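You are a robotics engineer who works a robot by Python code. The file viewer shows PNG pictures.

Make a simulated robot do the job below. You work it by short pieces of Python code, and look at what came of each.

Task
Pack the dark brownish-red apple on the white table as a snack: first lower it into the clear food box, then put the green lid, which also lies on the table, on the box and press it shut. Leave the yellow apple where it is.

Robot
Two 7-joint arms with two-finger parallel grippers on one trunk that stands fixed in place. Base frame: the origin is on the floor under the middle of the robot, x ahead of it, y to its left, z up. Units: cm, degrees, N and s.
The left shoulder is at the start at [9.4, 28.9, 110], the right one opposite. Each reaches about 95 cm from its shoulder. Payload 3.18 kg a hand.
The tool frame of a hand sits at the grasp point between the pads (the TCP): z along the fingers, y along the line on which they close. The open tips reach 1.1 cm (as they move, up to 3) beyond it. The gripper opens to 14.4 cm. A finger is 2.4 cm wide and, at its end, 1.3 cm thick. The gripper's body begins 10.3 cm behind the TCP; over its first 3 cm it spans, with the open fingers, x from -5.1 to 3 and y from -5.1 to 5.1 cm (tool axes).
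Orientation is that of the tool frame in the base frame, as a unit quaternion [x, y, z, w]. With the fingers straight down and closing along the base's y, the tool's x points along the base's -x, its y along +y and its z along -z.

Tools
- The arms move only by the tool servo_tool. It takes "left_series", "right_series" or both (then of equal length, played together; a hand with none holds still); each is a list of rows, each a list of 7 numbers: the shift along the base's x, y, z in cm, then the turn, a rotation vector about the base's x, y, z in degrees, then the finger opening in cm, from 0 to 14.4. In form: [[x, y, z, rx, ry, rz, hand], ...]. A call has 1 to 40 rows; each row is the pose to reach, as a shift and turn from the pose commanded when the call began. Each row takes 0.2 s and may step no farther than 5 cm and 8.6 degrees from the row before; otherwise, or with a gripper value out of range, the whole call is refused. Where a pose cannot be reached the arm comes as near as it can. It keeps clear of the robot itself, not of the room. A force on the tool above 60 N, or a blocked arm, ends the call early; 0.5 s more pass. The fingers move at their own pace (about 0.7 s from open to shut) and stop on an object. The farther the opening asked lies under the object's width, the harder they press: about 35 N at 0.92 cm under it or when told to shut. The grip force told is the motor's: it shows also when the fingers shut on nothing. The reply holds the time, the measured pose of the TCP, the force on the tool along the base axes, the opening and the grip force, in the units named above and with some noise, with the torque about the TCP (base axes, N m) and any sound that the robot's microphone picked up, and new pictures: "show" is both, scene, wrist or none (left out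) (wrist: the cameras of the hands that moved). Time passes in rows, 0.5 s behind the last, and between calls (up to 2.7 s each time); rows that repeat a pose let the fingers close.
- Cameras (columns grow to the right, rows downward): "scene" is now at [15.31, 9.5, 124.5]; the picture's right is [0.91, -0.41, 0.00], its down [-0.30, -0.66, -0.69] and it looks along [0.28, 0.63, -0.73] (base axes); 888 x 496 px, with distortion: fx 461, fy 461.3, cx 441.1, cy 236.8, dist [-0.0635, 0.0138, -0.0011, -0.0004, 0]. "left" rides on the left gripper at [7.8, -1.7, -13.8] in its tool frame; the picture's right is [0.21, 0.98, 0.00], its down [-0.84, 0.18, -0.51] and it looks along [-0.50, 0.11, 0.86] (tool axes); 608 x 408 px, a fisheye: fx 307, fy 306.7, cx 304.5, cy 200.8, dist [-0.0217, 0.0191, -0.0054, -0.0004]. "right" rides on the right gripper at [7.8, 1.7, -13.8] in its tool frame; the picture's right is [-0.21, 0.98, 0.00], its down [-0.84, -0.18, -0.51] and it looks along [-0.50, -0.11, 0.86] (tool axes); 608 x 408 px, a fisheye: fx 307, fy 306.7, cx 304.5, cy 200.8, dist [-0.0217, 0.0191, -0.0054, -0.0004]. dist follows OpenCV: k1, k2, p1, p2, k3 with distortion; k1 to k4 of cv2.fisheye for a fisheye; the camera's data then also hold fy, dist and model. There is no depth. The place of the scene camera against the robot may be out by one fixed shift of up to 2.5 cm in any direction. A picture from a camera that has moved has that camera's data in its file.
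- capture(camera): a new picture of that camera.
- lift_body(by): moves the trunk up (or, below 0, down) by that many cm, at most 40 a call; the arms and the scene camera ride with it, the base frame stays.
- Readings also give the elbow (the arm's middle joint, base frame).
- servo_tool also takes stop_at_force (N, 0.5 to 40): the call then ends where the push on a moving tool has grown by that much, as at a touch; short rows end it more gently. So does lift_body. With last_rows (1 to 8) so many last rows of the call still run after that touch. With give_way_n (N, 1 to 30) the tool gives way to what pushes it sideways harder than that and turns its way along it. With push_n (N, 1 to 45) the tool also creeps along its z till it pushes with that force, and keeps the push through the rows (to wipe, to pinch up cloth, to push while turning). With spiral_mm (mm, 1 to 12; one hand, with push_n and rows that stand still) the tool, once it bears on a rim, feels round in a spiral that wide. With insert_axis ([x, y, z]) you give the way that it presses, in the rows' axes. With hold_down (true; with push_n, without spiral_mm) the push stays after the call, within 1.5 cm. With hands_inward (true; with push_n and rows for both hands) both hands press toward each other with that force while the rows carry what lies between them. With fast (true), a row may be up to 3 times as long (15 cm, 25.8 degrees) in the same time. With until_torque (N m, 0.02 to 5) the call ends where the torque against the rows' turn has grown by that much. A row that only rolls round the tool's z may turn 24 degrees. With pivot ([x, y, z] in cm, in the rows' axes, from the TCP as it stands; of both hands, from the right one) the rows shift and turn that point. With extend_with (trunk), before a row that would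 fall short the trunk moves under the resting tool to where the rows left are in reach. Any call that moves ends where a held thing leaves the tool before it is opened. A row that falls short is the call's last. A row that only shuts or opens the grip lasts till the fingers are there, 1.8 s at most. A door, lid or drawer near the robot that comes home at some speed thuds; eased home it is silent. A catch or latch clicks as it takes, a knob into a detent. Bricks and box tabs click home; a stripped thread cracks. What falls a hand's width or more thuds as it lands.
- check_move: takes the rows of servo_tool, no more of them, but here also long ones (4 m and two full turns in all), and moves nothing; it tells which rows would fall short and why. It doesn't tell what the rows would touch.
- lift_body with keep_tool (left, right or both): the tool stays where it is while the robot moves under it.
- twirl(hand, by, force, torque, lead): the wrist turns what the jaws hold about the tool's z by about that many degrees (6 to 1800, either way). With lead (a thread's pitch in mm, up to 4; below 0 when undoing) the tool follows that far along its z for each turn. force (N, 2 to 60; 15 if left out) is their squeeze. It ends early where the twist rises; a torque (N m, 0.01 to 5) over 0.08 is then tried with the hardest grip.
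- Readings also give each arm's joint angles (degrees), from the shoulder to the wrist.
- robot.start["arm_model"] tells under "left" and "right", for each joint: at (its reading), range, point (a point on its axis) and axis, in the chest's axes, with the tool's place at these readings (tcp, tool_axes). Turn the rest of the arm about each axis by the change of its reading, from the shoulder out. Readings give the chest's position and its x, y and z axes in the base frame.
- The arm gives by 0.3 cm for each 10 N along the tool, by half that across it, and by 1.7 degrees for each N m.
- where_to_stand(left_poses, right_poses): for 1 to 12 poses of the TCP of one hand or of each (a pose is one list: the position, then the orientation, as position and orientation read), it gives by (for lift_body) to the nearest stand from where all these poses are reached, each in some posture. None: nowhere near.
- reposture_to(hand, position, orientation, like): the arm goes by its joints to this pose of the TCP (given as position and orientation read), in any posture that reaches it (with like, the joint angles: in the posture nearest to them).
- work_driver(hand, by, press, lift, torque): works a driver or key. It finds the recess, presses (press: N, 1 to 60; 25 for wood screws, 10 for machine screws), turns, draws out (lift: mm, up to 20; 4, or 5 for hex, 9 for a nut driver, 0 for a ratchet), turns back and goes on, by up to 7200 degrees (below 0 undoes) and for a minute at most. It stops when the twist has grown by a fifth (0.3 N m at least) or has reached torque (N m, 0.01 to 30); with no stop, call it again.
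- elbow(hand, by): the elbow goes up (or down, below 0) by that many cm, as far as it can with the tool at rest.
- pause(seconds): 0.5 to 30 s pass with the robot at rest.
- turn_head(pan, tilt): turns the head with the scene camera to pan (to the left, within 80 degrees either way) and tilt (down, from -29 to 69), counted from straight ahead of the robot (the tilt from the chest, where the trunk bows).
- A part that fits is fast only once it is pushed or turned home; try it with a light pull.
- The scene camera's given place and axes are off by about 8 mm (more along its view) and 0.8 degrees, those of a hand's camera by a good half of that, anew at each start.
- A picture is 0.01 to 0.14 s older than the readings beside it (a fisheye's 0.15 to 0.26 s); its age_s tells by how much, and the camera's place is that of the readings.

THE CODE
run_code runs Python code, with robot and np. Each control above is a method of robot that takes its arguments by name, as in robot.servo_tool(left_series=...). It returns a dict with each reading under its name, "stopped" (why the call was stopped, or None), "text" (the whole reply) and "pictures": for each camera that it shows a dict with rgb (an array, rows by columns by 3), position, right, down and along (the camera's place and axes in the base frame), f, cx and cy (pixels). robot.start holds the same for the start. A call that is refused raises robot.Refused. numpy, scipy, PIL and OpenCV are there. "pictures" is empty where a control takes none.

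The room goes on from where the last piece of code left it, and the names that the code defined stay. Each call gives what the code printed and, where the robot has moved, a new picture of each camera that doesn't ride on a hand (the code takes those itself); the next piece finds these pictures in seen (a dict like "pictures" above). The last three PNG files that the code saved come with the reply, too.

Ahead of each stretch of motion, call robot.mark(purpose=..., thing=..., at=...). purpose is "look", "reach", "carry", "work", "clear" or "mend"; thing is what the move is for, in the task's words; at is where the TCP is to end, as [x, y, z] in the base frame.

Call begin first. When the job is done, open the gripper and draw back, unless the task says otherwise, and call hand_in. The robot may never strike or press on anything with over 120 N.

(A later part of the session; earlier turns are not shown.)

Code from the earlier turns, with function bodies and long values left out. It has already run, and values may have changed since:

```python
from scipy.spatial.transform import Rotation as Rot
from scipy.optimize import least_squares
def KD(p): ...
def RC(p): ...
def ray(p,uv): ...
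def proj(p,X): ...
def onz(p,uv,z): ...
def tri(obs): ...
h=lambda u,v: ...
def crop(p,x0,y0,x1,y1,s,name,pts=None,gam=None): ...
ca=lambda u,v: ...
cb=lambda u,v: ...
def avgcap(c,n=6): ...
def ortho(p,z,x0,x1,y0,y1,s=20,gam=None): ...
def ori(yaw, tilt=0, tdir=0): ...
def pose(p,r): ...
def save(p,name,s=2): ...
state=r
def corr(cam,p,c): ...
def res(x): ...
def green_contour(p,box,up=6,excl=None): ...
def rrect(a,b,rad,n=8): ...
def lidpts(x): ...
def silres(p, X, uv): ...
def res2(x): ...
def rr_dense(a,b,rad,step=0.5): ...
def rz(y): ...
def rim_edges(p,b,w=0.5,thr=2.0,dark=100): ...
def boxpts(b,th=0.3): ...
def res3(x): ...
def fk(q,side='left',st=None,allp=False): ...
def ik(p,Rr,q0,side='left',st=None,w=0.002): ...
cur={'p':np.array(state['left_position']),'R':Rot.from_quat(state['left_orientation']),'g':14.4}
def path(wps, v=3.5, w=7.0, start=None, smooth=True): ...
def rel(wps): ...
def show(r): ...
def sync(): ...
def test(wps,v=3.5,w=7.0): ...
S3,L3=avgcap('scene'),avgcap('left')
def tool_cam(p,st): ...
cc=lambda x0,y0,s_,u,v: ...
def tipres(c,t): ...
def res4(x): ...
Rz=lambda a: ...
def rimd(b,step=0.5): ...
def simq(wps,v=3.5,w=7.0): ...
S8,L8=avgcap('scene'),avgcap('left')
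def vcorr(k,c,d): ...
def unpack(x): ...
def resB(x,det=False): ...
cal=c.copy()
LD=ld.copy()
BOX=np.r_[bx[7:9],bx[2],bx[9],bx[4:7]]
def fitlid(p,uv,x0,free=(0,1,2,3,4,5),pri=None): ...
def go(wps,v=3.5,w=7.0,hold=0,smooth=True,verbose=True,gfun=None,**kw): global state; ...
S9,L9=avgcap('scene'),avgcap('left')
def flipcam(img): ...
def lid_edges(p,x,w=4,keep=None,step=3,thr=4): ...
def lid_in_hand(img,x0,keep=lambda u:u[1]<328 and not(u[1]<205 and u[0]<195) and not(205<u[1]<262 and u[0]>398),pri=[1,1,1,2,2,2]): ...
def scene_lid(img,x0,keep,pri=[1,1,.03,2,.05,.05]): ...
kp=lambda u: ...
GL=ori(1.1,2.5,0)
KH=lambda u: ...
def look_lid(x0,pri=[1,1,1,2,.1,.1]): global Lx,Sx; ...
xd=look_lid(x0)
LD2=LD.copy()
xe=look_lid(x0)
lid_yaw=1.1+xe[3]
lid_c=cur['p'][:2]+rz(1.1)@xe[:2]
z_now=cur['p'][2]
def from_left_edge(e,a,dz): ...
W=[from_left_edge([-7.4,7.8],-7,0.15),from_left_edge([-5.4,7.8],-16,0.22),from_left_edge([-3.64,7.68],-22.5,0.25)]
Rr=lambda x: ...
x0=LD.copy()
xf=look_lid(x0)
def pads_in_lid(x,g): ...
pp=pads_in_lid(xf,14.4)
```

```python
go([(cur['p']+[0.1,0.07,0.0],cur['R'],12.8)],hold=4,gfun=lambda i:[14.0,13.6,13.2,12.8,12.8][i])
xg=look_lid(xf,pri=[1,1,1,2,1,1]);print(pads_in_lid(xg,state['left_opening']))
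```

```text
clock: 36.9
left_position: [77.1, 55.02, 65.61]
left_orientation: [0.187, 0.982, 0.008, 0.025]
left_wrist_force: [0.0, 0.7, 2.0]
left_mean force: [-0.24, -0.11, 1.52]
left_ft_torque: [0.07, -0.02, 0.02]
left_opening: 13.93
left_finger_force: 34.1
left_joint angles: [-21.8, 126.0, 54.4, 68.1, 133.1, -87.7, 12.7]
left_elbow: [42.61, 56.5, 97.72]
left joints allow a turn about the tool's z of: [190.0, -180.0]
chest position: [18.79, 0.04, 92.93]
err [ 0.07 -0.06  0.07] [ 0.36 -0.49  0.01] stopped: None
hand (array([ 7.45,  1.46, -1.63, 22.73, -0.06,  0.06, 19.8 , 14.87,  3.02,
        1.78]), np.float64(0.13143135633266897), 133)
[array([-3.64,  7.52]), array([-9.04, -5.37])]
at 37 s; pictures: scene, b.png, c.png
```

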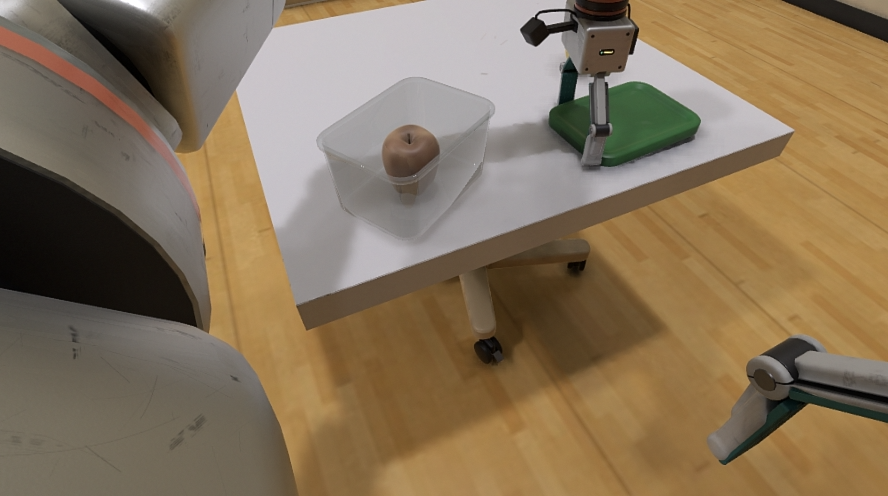

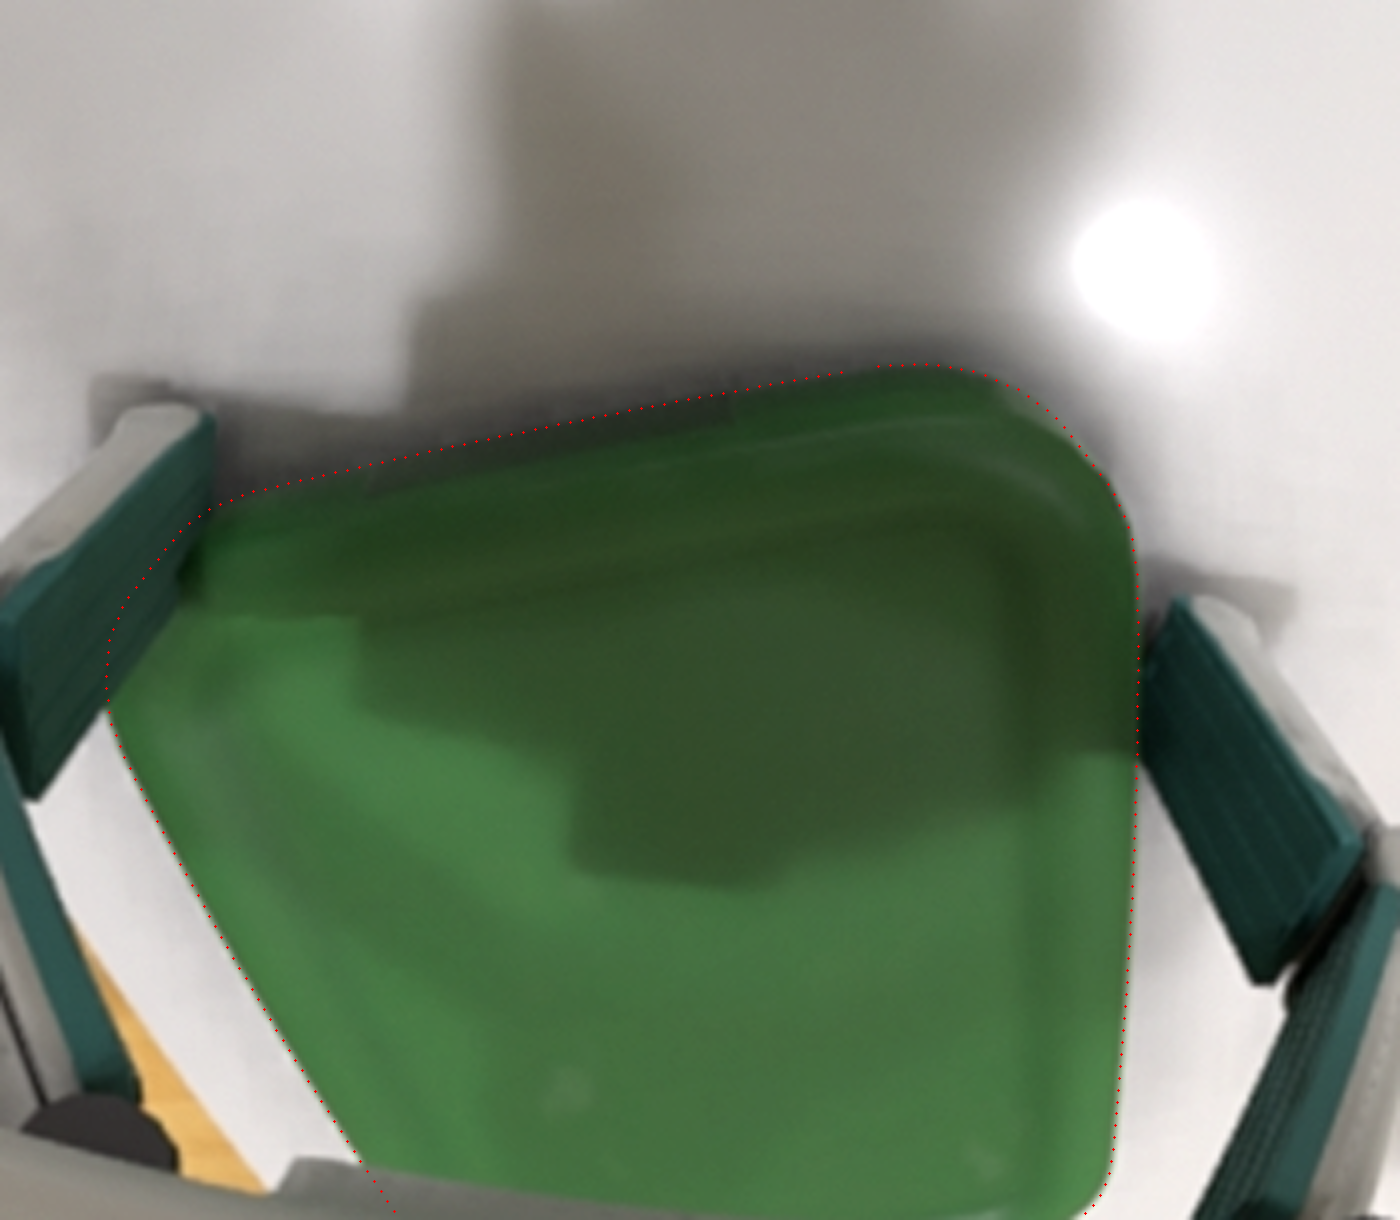

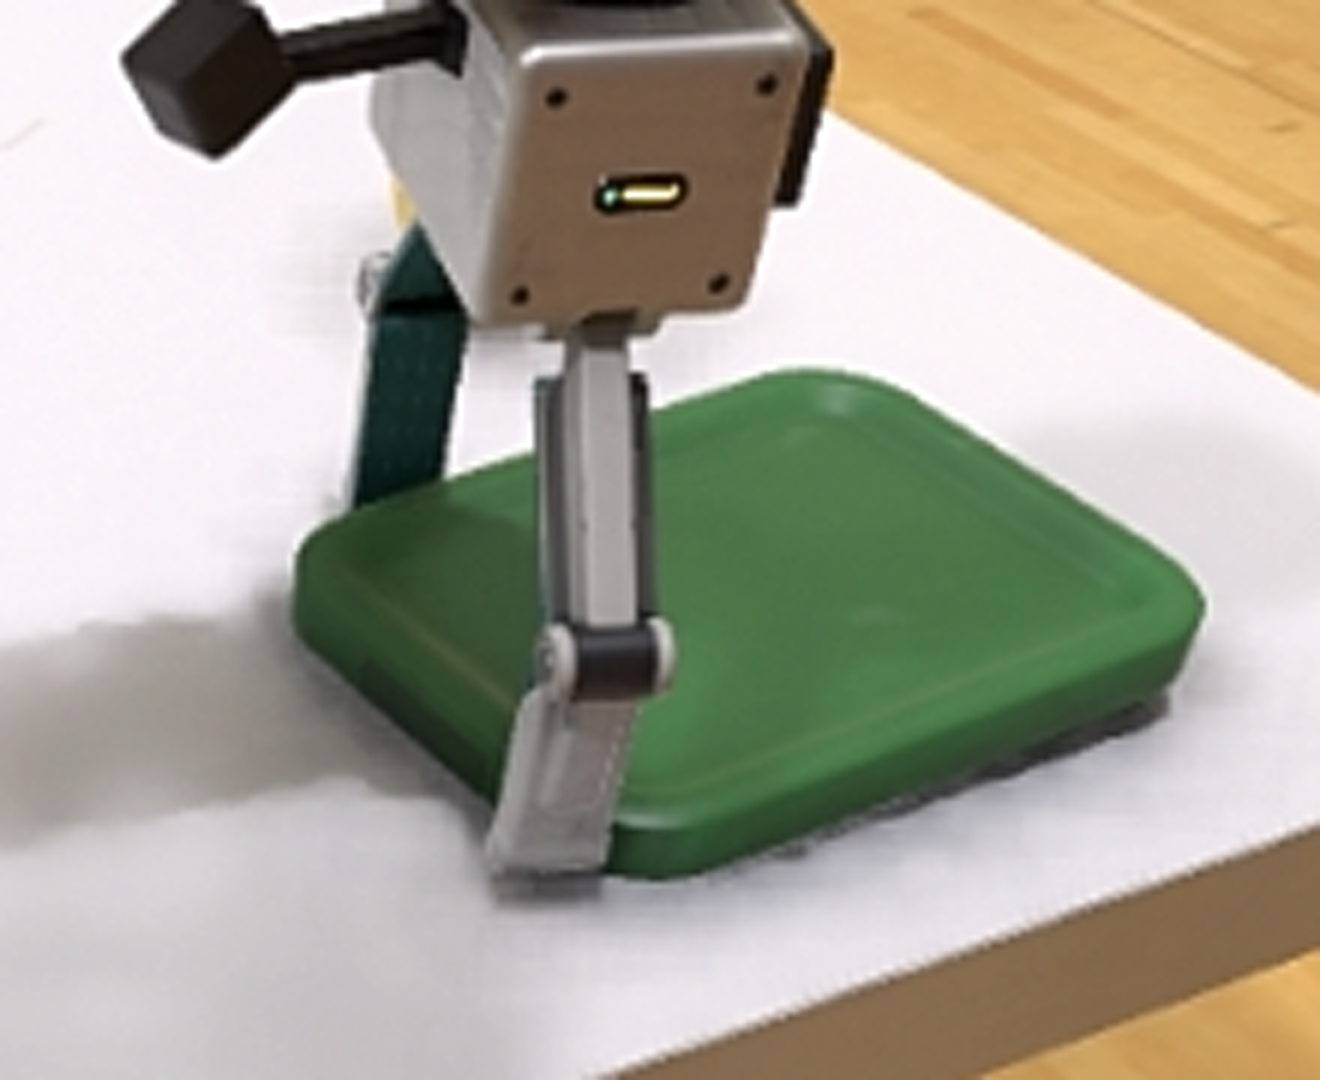

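```python
FL=Rot.from_matrix(np.diag([-1.,1,-1]))
def hand_for(xh,cxyz,yaw,Rl=None):
    Rl=Rl or Rz(yaw);RF=Rl*Rr(xh).inv()
    return np.array(cxyz)-RF.apply(xh[:3]),RF*FL
pT,RT=hand_for(xg,[BOX[0],BOX[1],72.7],BOX[3])
robot.mark(purpose="carry",thing="green lid",at=pT.tolist())
go([(cur['p']+[-0.8,0,2.5],cur['R'],12.8)],v=0.7)
xh=look_lid(xg,pri=[1,1,1,2,3,3]);print(pads_in_lid(xh,state['left_opening']))
```

```text
clock: 38.7
left_position: [76.36, 55.15, 67.92]
left_orientation: [0.188, 0.982, 0.006, 0.024]
left_wrist_force: [-0.5, -0.3, -0.4]
left_ft_torque: [0.04, 0.03, -0.04]
left_opening: 13.93
left_finger_force: 34.3
left_joint angles: [-18.3, 124.8, 53.7, 70.1, 134.5, -90.7, 14.4]
left_elbow: [41.82, 57.41, 98.78]
left joints allow a turn about the tool's z of: [200.0, -180.0]
chest position: [18.81, 0.05, 92.92]
err [ 0.13  0.07 -0.12] [ 0.16 -0.33 -0.11] stopped: None
hand (array([ 7.51,  1.5 , -1.65, 22.76, -0.57,  0.07, 19.8 , 14.87,  3.02,
        1.78]), np.float64(0.11040268225011163), 98)
[array([-3.7,  7.5]), array([-9.11, -5.38])]
at 39 s; pictures: scene, b.png, c.png
```

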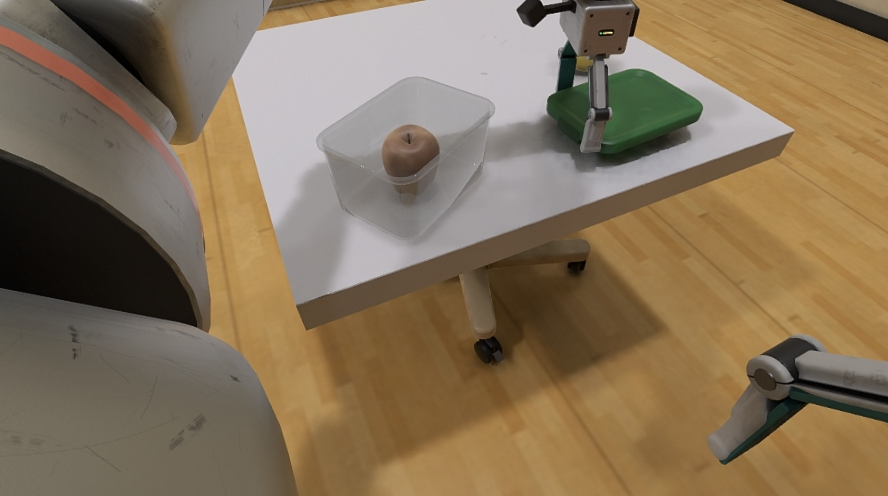

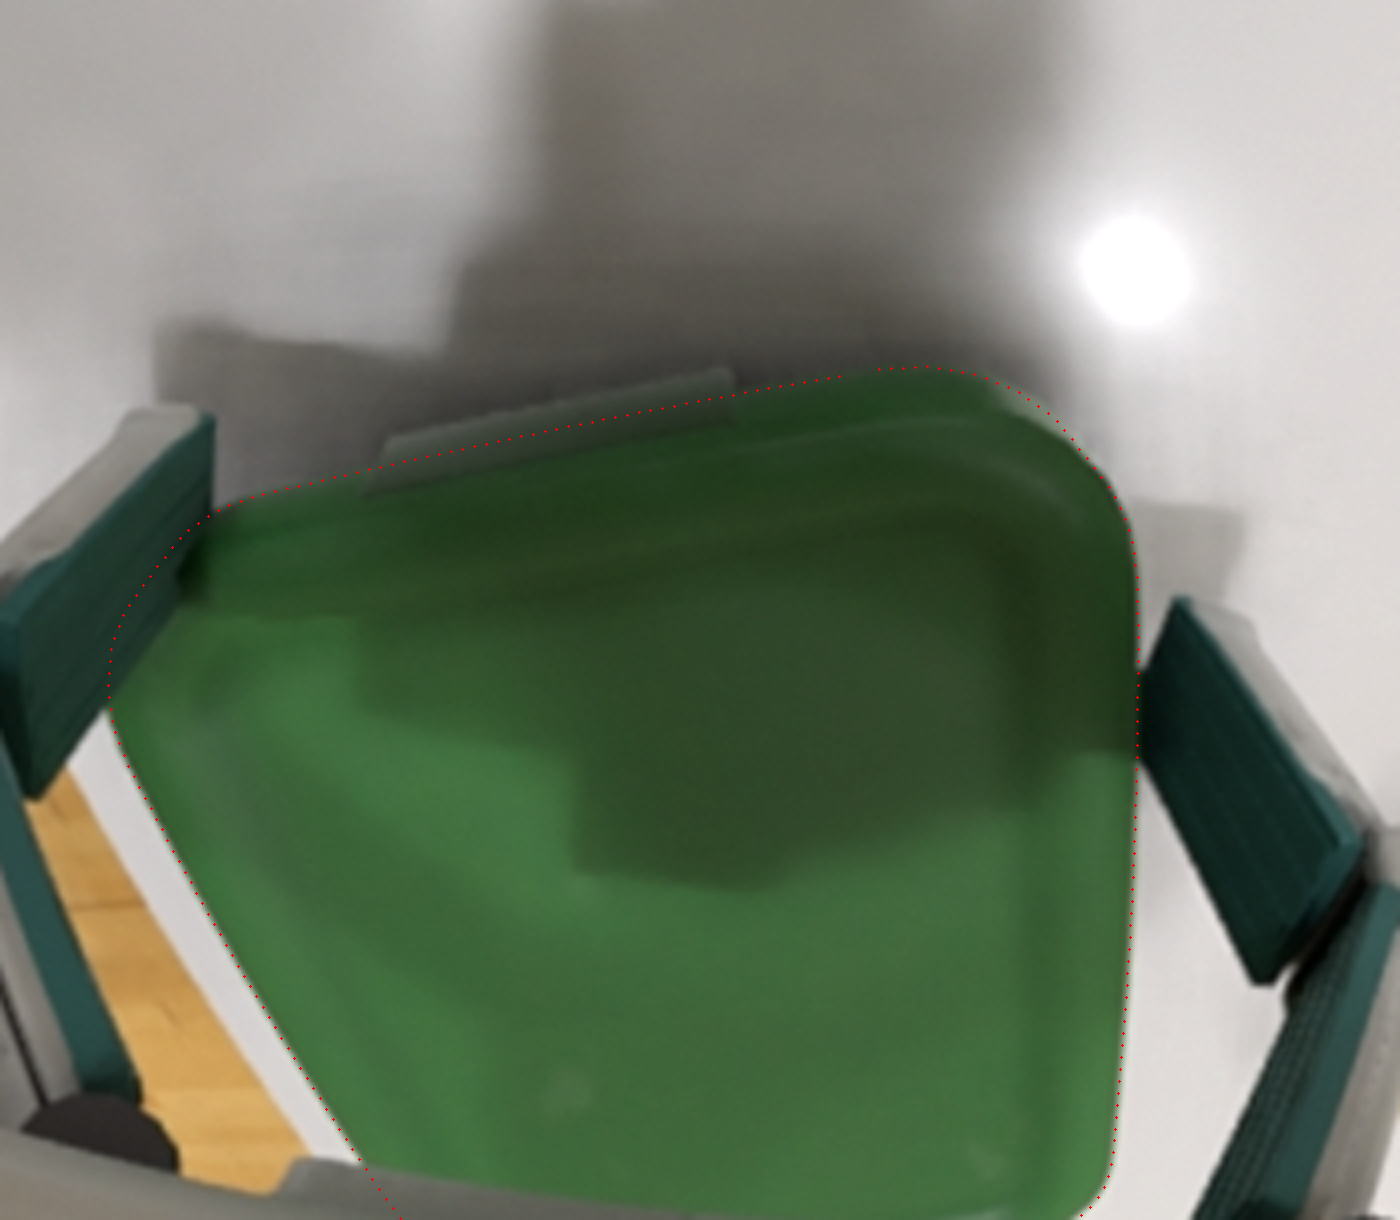

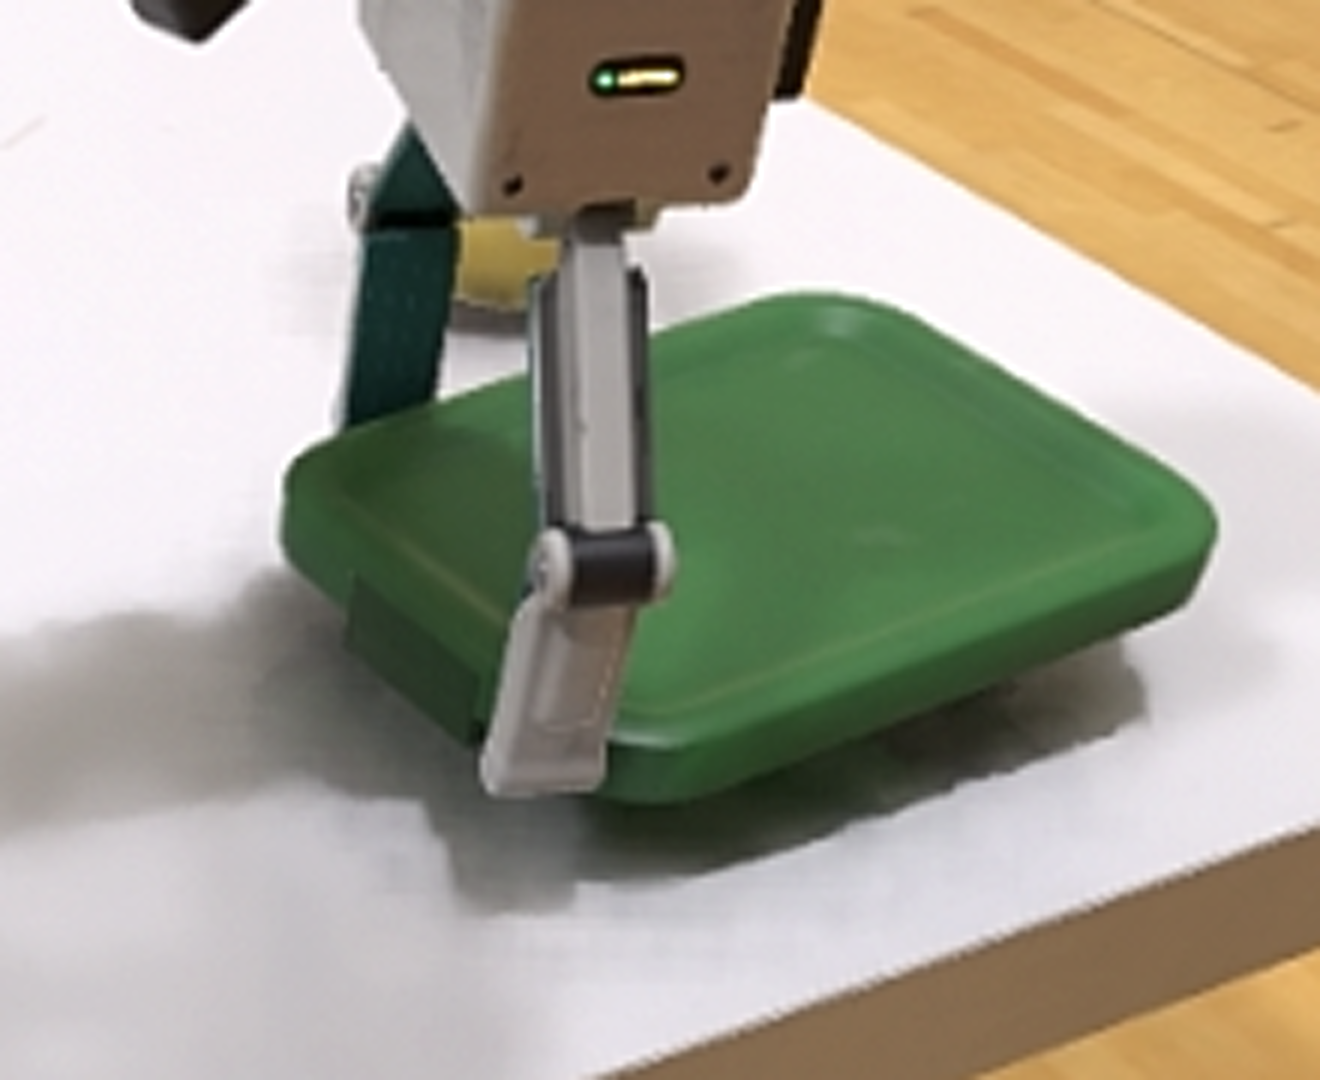

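```python
XH=(xg+xh)/2;XH[4:6]=[-0.15,0.05]
pH,RH=hand_for(XH,[BOX[0],BOX[1],77.2],BOX[3]);print(pH)
W=[([72.5,55,76.5],ori(-18,2,0),12.8),([66,54.4,79.8],ori(-12,1,0),12.8),([53,53,80],ori(0),12.8),(pH,RH,12.8)]
go(W,v=2.8,hold=1)
xi=look_lid(xh,pri=[1,1,1,2,1,1]);stH=state;LH,SH=avgcap('left'),avgcap('scene')
crop(LH,100,20,480,345,4,'b.png',gam=(0,180));crop(SH,280,0,540,260,5,'c.png',pts=proj(corr('scene',SH,cal),rimd(BOX)))
```

```text
[42.9  51.57 78.84]
clock: 43.5
left_position: [43.06, 51.64, 78.73]
left_orientation: [-0.065, 0.998, 0.003, 0.0]
left_wrist_force: [-0.2, 0.8, -0.5]
left_ft_torque: [-0.06, 0.06, 0.0]
left_opening: 13.93
left_finger_force: 34.0
left_joint angles: [-24.7, 77.3, 99.7, 131.5, 163.8, -146.4, 97.5]
left_elbow: [15.16, 65.19, 90.75]
left joints allow a turn about the tool's z of: [270.0, -90.0]
chest position: [18.73, -0.05, 93.06]
err [ 0.16  0.07 -0.11] [ 0.19 -0.01  0.06] stopped: None
hand (array([ 7.49,  1.5 , -1.66, 22.76, -0.73,  0.09, 19.8 , 14.87,  3.02,
        1.78]), np.float64(0.08900648375199093), 103)
at 43 s; pictures: scene, b.png, c.png
```

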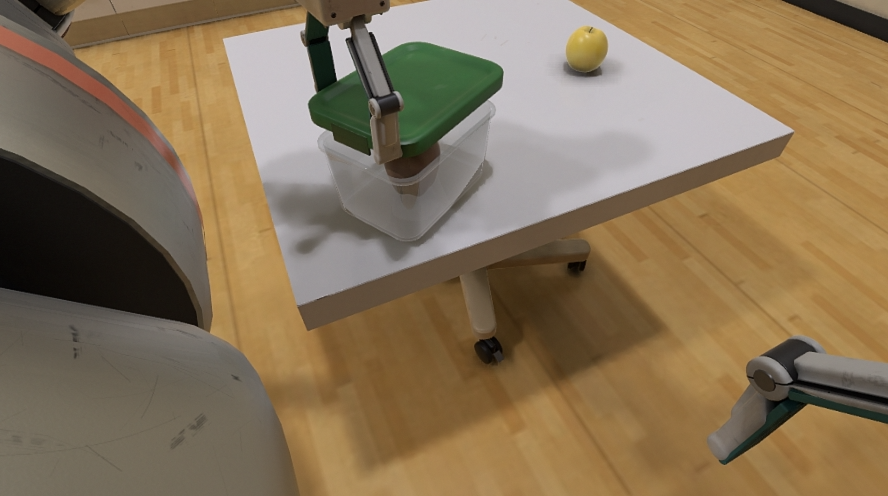

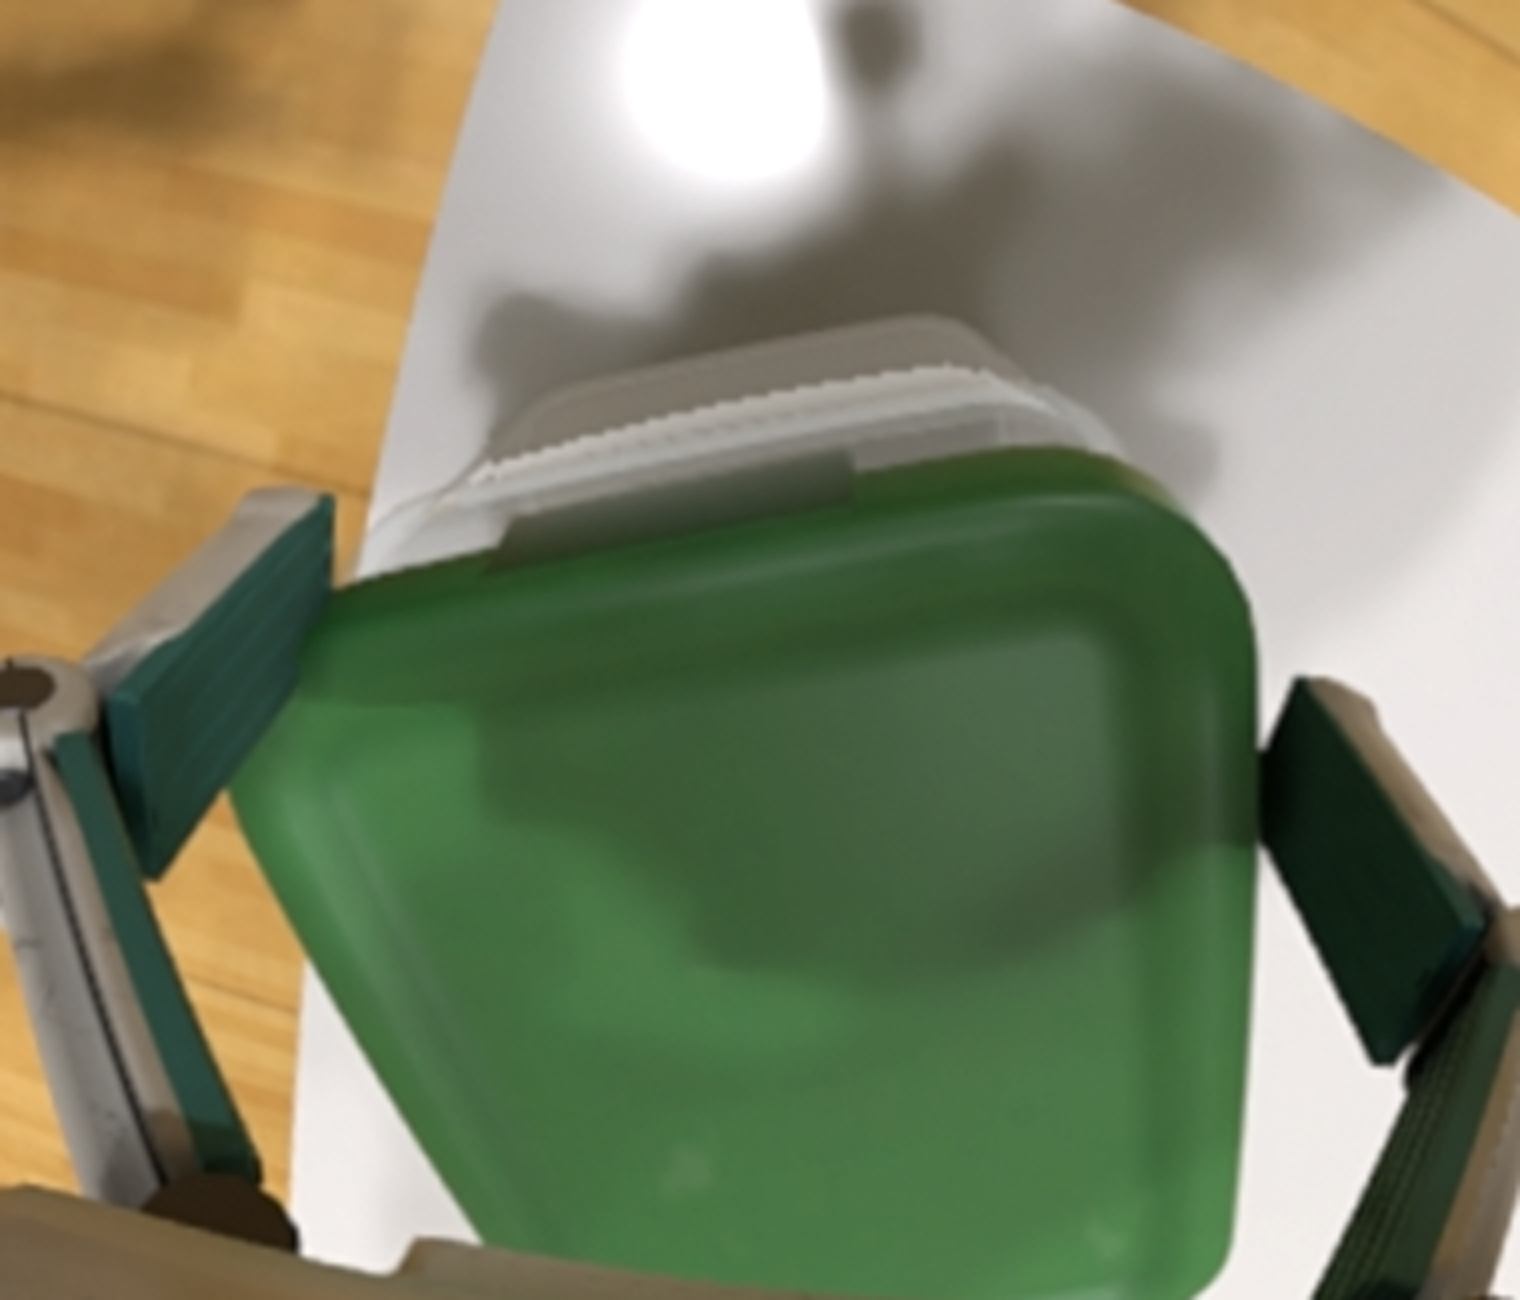

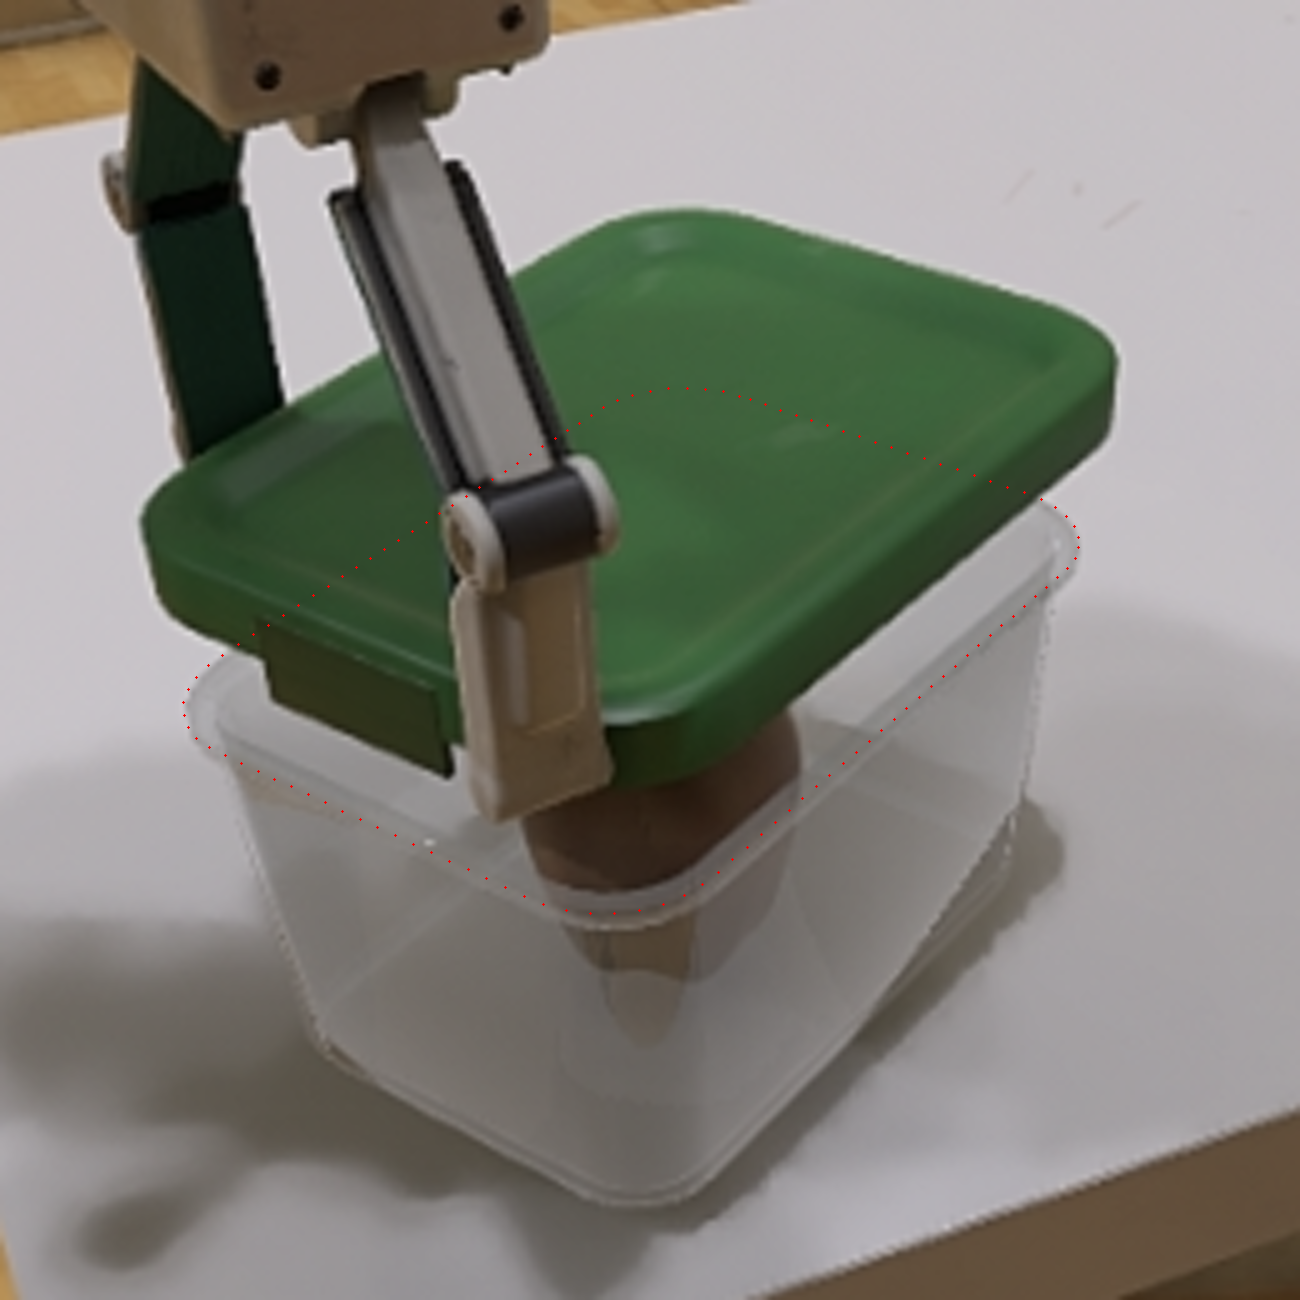

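```python
def keepS(u):
    x_,y_=(u[0]-280)*5,(u[1]-dv)*5
    return not((170<x_<300 and y_<480) or (360<x_<530 and y_<400) or (240<x_<820 and y_>620))
dv=0
FS=corr('scene',SH,cal);x=LD.copy();x[:6]=[BOX[0],BOX[1],77.2,BOX[3],0,0]
for w_ in(7,4,2):
    uvS,U=lid_edges(FS,x,w=w_,keep=keepS,step=2);x,e=fitlid(FS,uvS,x,pri=[1,1,1,2,2,2]);print(x,e,len(uvS))
xS=x.copy()
def fitbox(p,uv,b,pri=[1,1,.05,2]):
    b=np.array(b,float)
    f=lambda y:np.r_[silres(p,boxpts(np.r_[y,b[4:]]),uv)/0.7,(y-b[:4])/pri]
    s_=least_squares(f,b[:4],loss='cauchy');return np.r_[s_.x,b[4:]],np.median(np.abs(s_.fun))*.7
for im_ in[S3,S8,S9]:
    F=corr('scene',im_,cal);uv=rim_edges(F,BOX,w=0.6);print(fitbox(F,uv,BOX),fitbox(F,uv,BOX,[1,1,1,2])[0][:4],len(uv))
def lid_world(xh,st):
    RF=Rot.from_quat(st['left_orientation'])*FL;Rl=RF*Rr(xh);e=Rl.as_euler('ZYX',degrees=True)
    return np.r_[np.array(st['left_position'])+RF.apply(xh[:3]),e[0],e[2],e[1],xh[6:]]
print('kin',lid_world(XH,stH))
def to_hand(X,xw,xh): return Rr(xh).apply(Rr(xw).inv().apply(X-xw[:3]))+xh[:3]
crop(LH,170,85,400,200,6,'a.png',gam=(60,190),pts=proj(flipcam(LH),to_hand(rimd(BOX),xS,XH)))
crop(LH,170,85,400,200,6,'b.png',gam=(60,190),pts=proj(flipcam(LH),to_hand(rimd(BOX),lid_world(XH,stH),XH)))
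crop(SH,290,30,520,200,6,'c.png',pts=lid_edges(FS,xS)[1])
```

```text
[50.44 54.09 77.12 30.12 -0.55 -0.09 19.8  14.87  3.02  1.78] 0.08404215017980173 142
[50.44 54.09 77.12 30.06 -0.55 -0.12 19.8  14.87  3.02  1.78] 0.09605098164049355 140
[50.44 54.09 77.12 30.08 -0.55 -0.11 19.8  14.87  3.02  1.78] 0.10900262195488768 140
(array([50.14, 54.02, 74.  , 30.25, 19.28, 14.15,  2.61]), np.float64(0.12771765320383127)) [50.15 54.04 73.99 30.25] 118
(array([50.17, 54.07, 73.97, 30.26, 19.28, 14.15,  2.61]), np.float64(0.1117150299749495)) [50.19 54.12 73.94 30.22] 98
(array([50.15, 54.04, 74.  , 30.23, 19.28, 14.15,  2.61]), np.float64(0.09791884670910923)) [50.17 54.08 73.97 30.18] 98
kin [50.29 54.09 77.1  30.2   0.16 -0.1  19.8  14.87  3.02  1.78]
at 43 s; pictures: a.png, b.png, c.png
```

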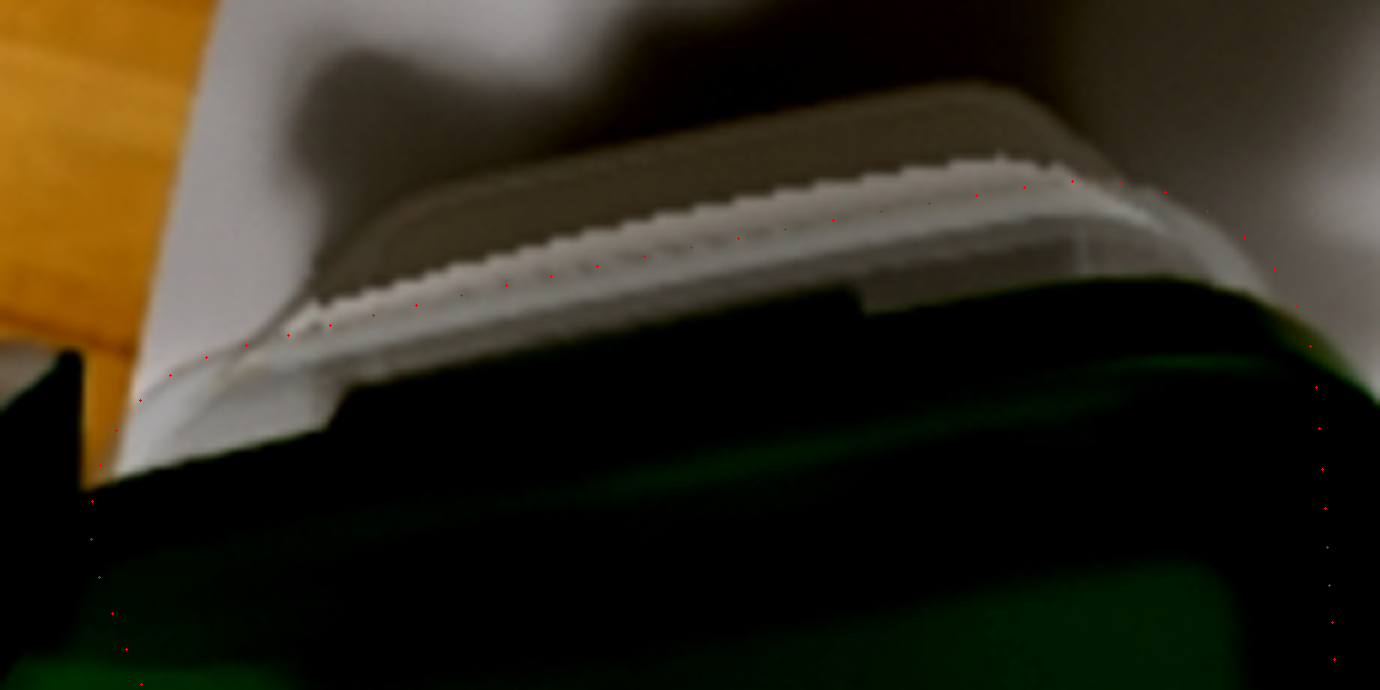

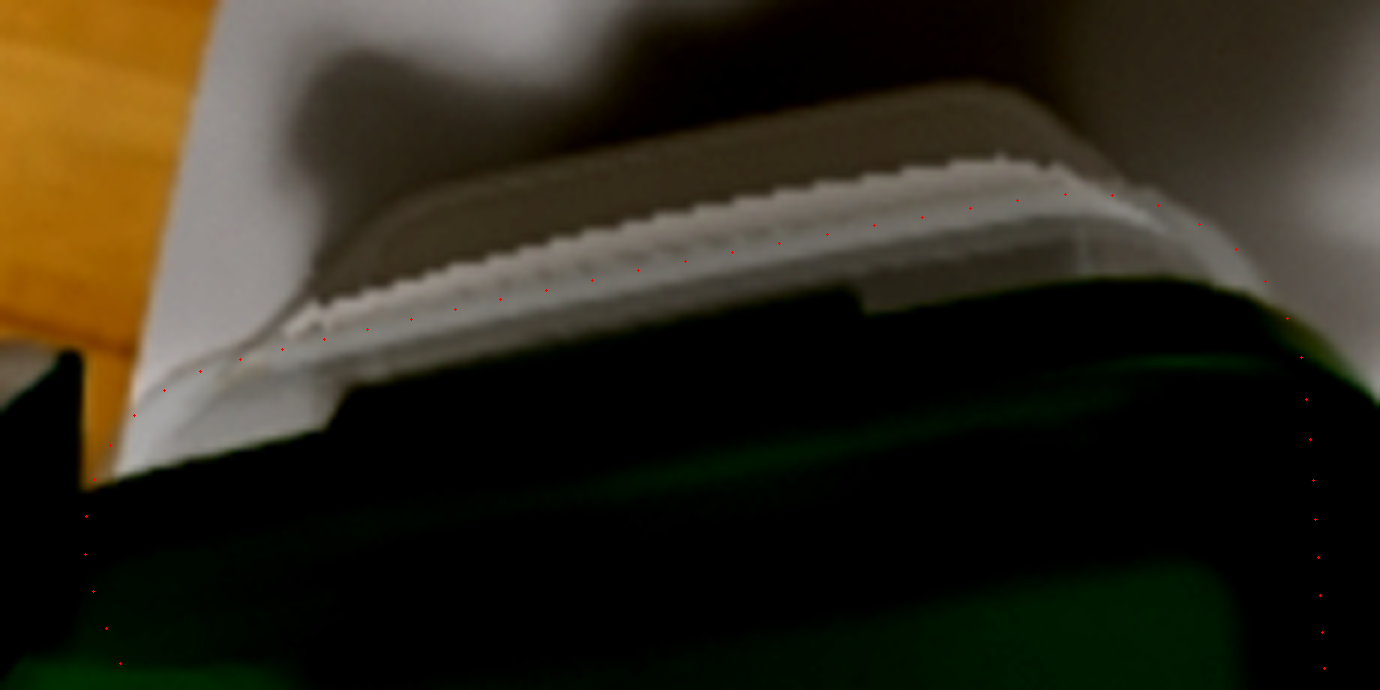

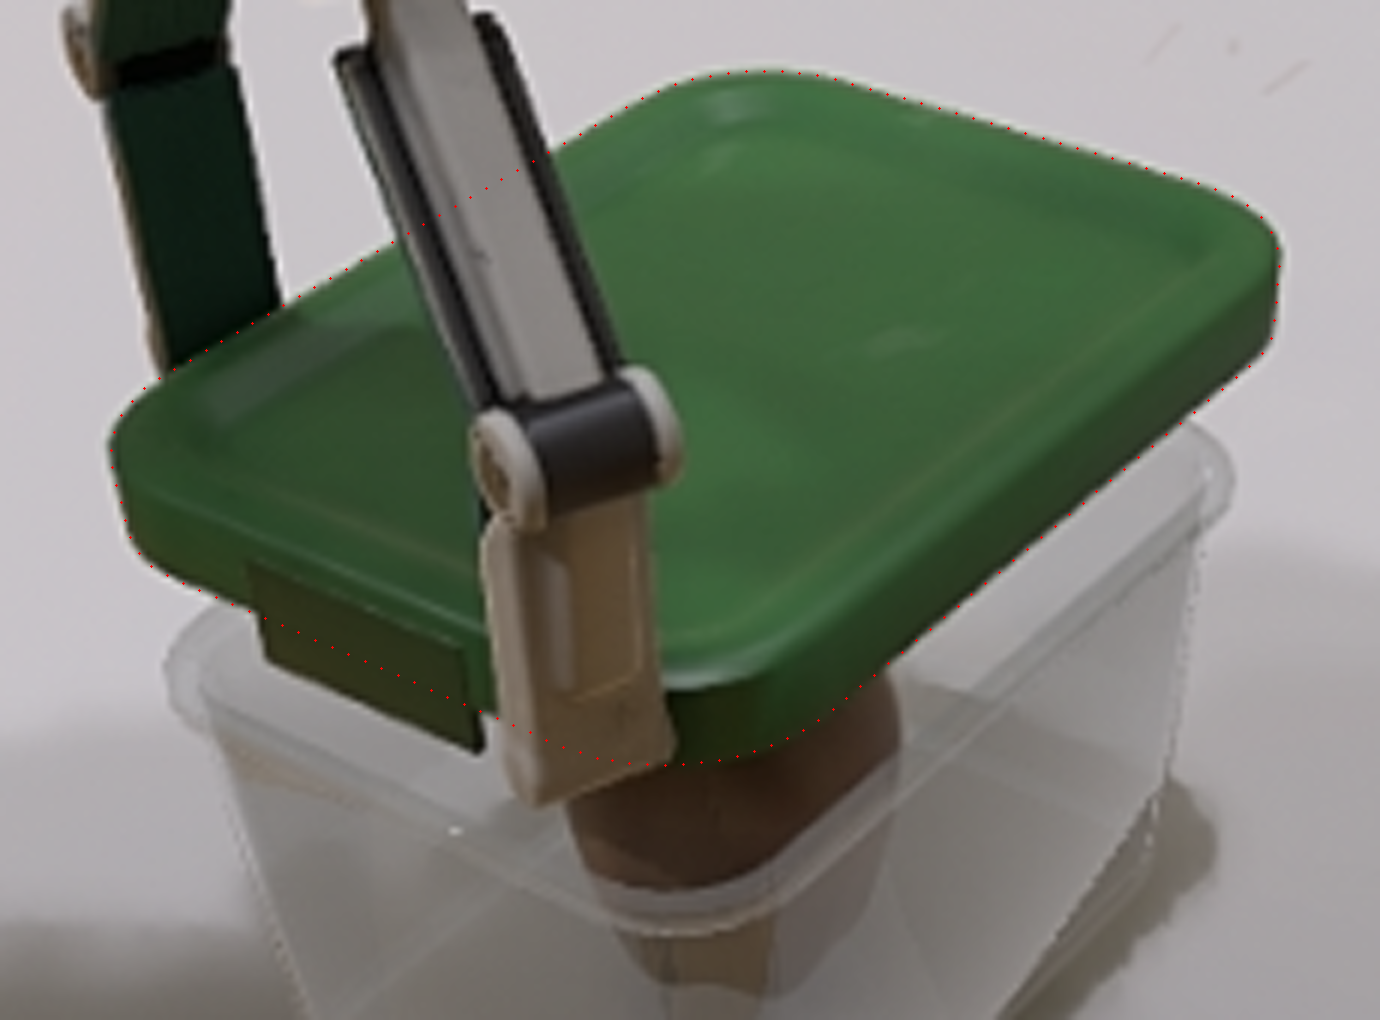

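```python
u_l=np.array([np.cos(np.radians(30.2)),np.sin(np.radians(30.2)),0]);v_l=np.array([-u_l[1],u_l[0],0])
RH2=Rz(0.1)*Rot.from_rotvec(u_l*np.radians(0.4))*RH
go([(cur['p']+[-0.25,-0.09,-1.8],RH2,12.8)],v=0.6,hold=1)
def scene_fit(x0,dv_,keep=None):
    global dv,SH,LH
    dv=dv_;LH,SH=avgcap('left'),avgcap('scene')
    FS=corr('scene',SH,cal);x=np.array(x0,float)
    for w_ in(7,4,2):
        uvS,U=lid_edges(FS,x,w=w_,keep=keep or keepS,step=2);x,e=fitlid(FS,uvS,x,pri=[1,1,1,2,2,2])
    print('scene lid',x[:6],e,len(uvS))
    crop(SH,290,30,520,250,6,'c.png',pts=np.vstack([lid_edges(FS,x)[1],proj(FS,rimd(BOX))]))
    return x
x0=xS.copy();x0[:3]=[50.13,54.02,75.3];xS2=scene_fit(x0,16)
print('kin',lid_world(XH,state)[:6])
XH[4]=-0.55
crop(LH,170,85,400,200,6,'a.png',gam=(40,190),pts=proj(flipcam(LH),to_hand(rimd(BOX),xS2,XH)))
```

```text
clock: 45.2
left_position: [42.73, 51.47, 77.0]
left_orientation: [-0.066, 0.998, 0.005, 0.0]
left_wrist_force: [0.0, 0.2, -0.5]
left_ft_torque: [-0.03, 0.06, -0.02]
left_opening: 13.93
left_finger_force: 34.2
left_joint angles: [-31.6, 75.4, 103.1, 133.3, 156.4, -138.6, 91.0]
left_elbow: [13.84, 64.65, 91.14]
left joints allow a turn about the tool's z of: [270.0, -90.0]
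chest position: [18.8, 0.07, 92.89]
err [ 0.08 -0.01 -0.04] [ 0.07 -0.2   0.08] stopped: None
scene lid [50.1  54.02 75.38 30.38 -0.31 -0.22] 0.10800134222724629 136
kin [49.95 53.94 75.38 30.31  0.36 -0.21]
at 45 s; pictures: scene, c.png, a.png
```

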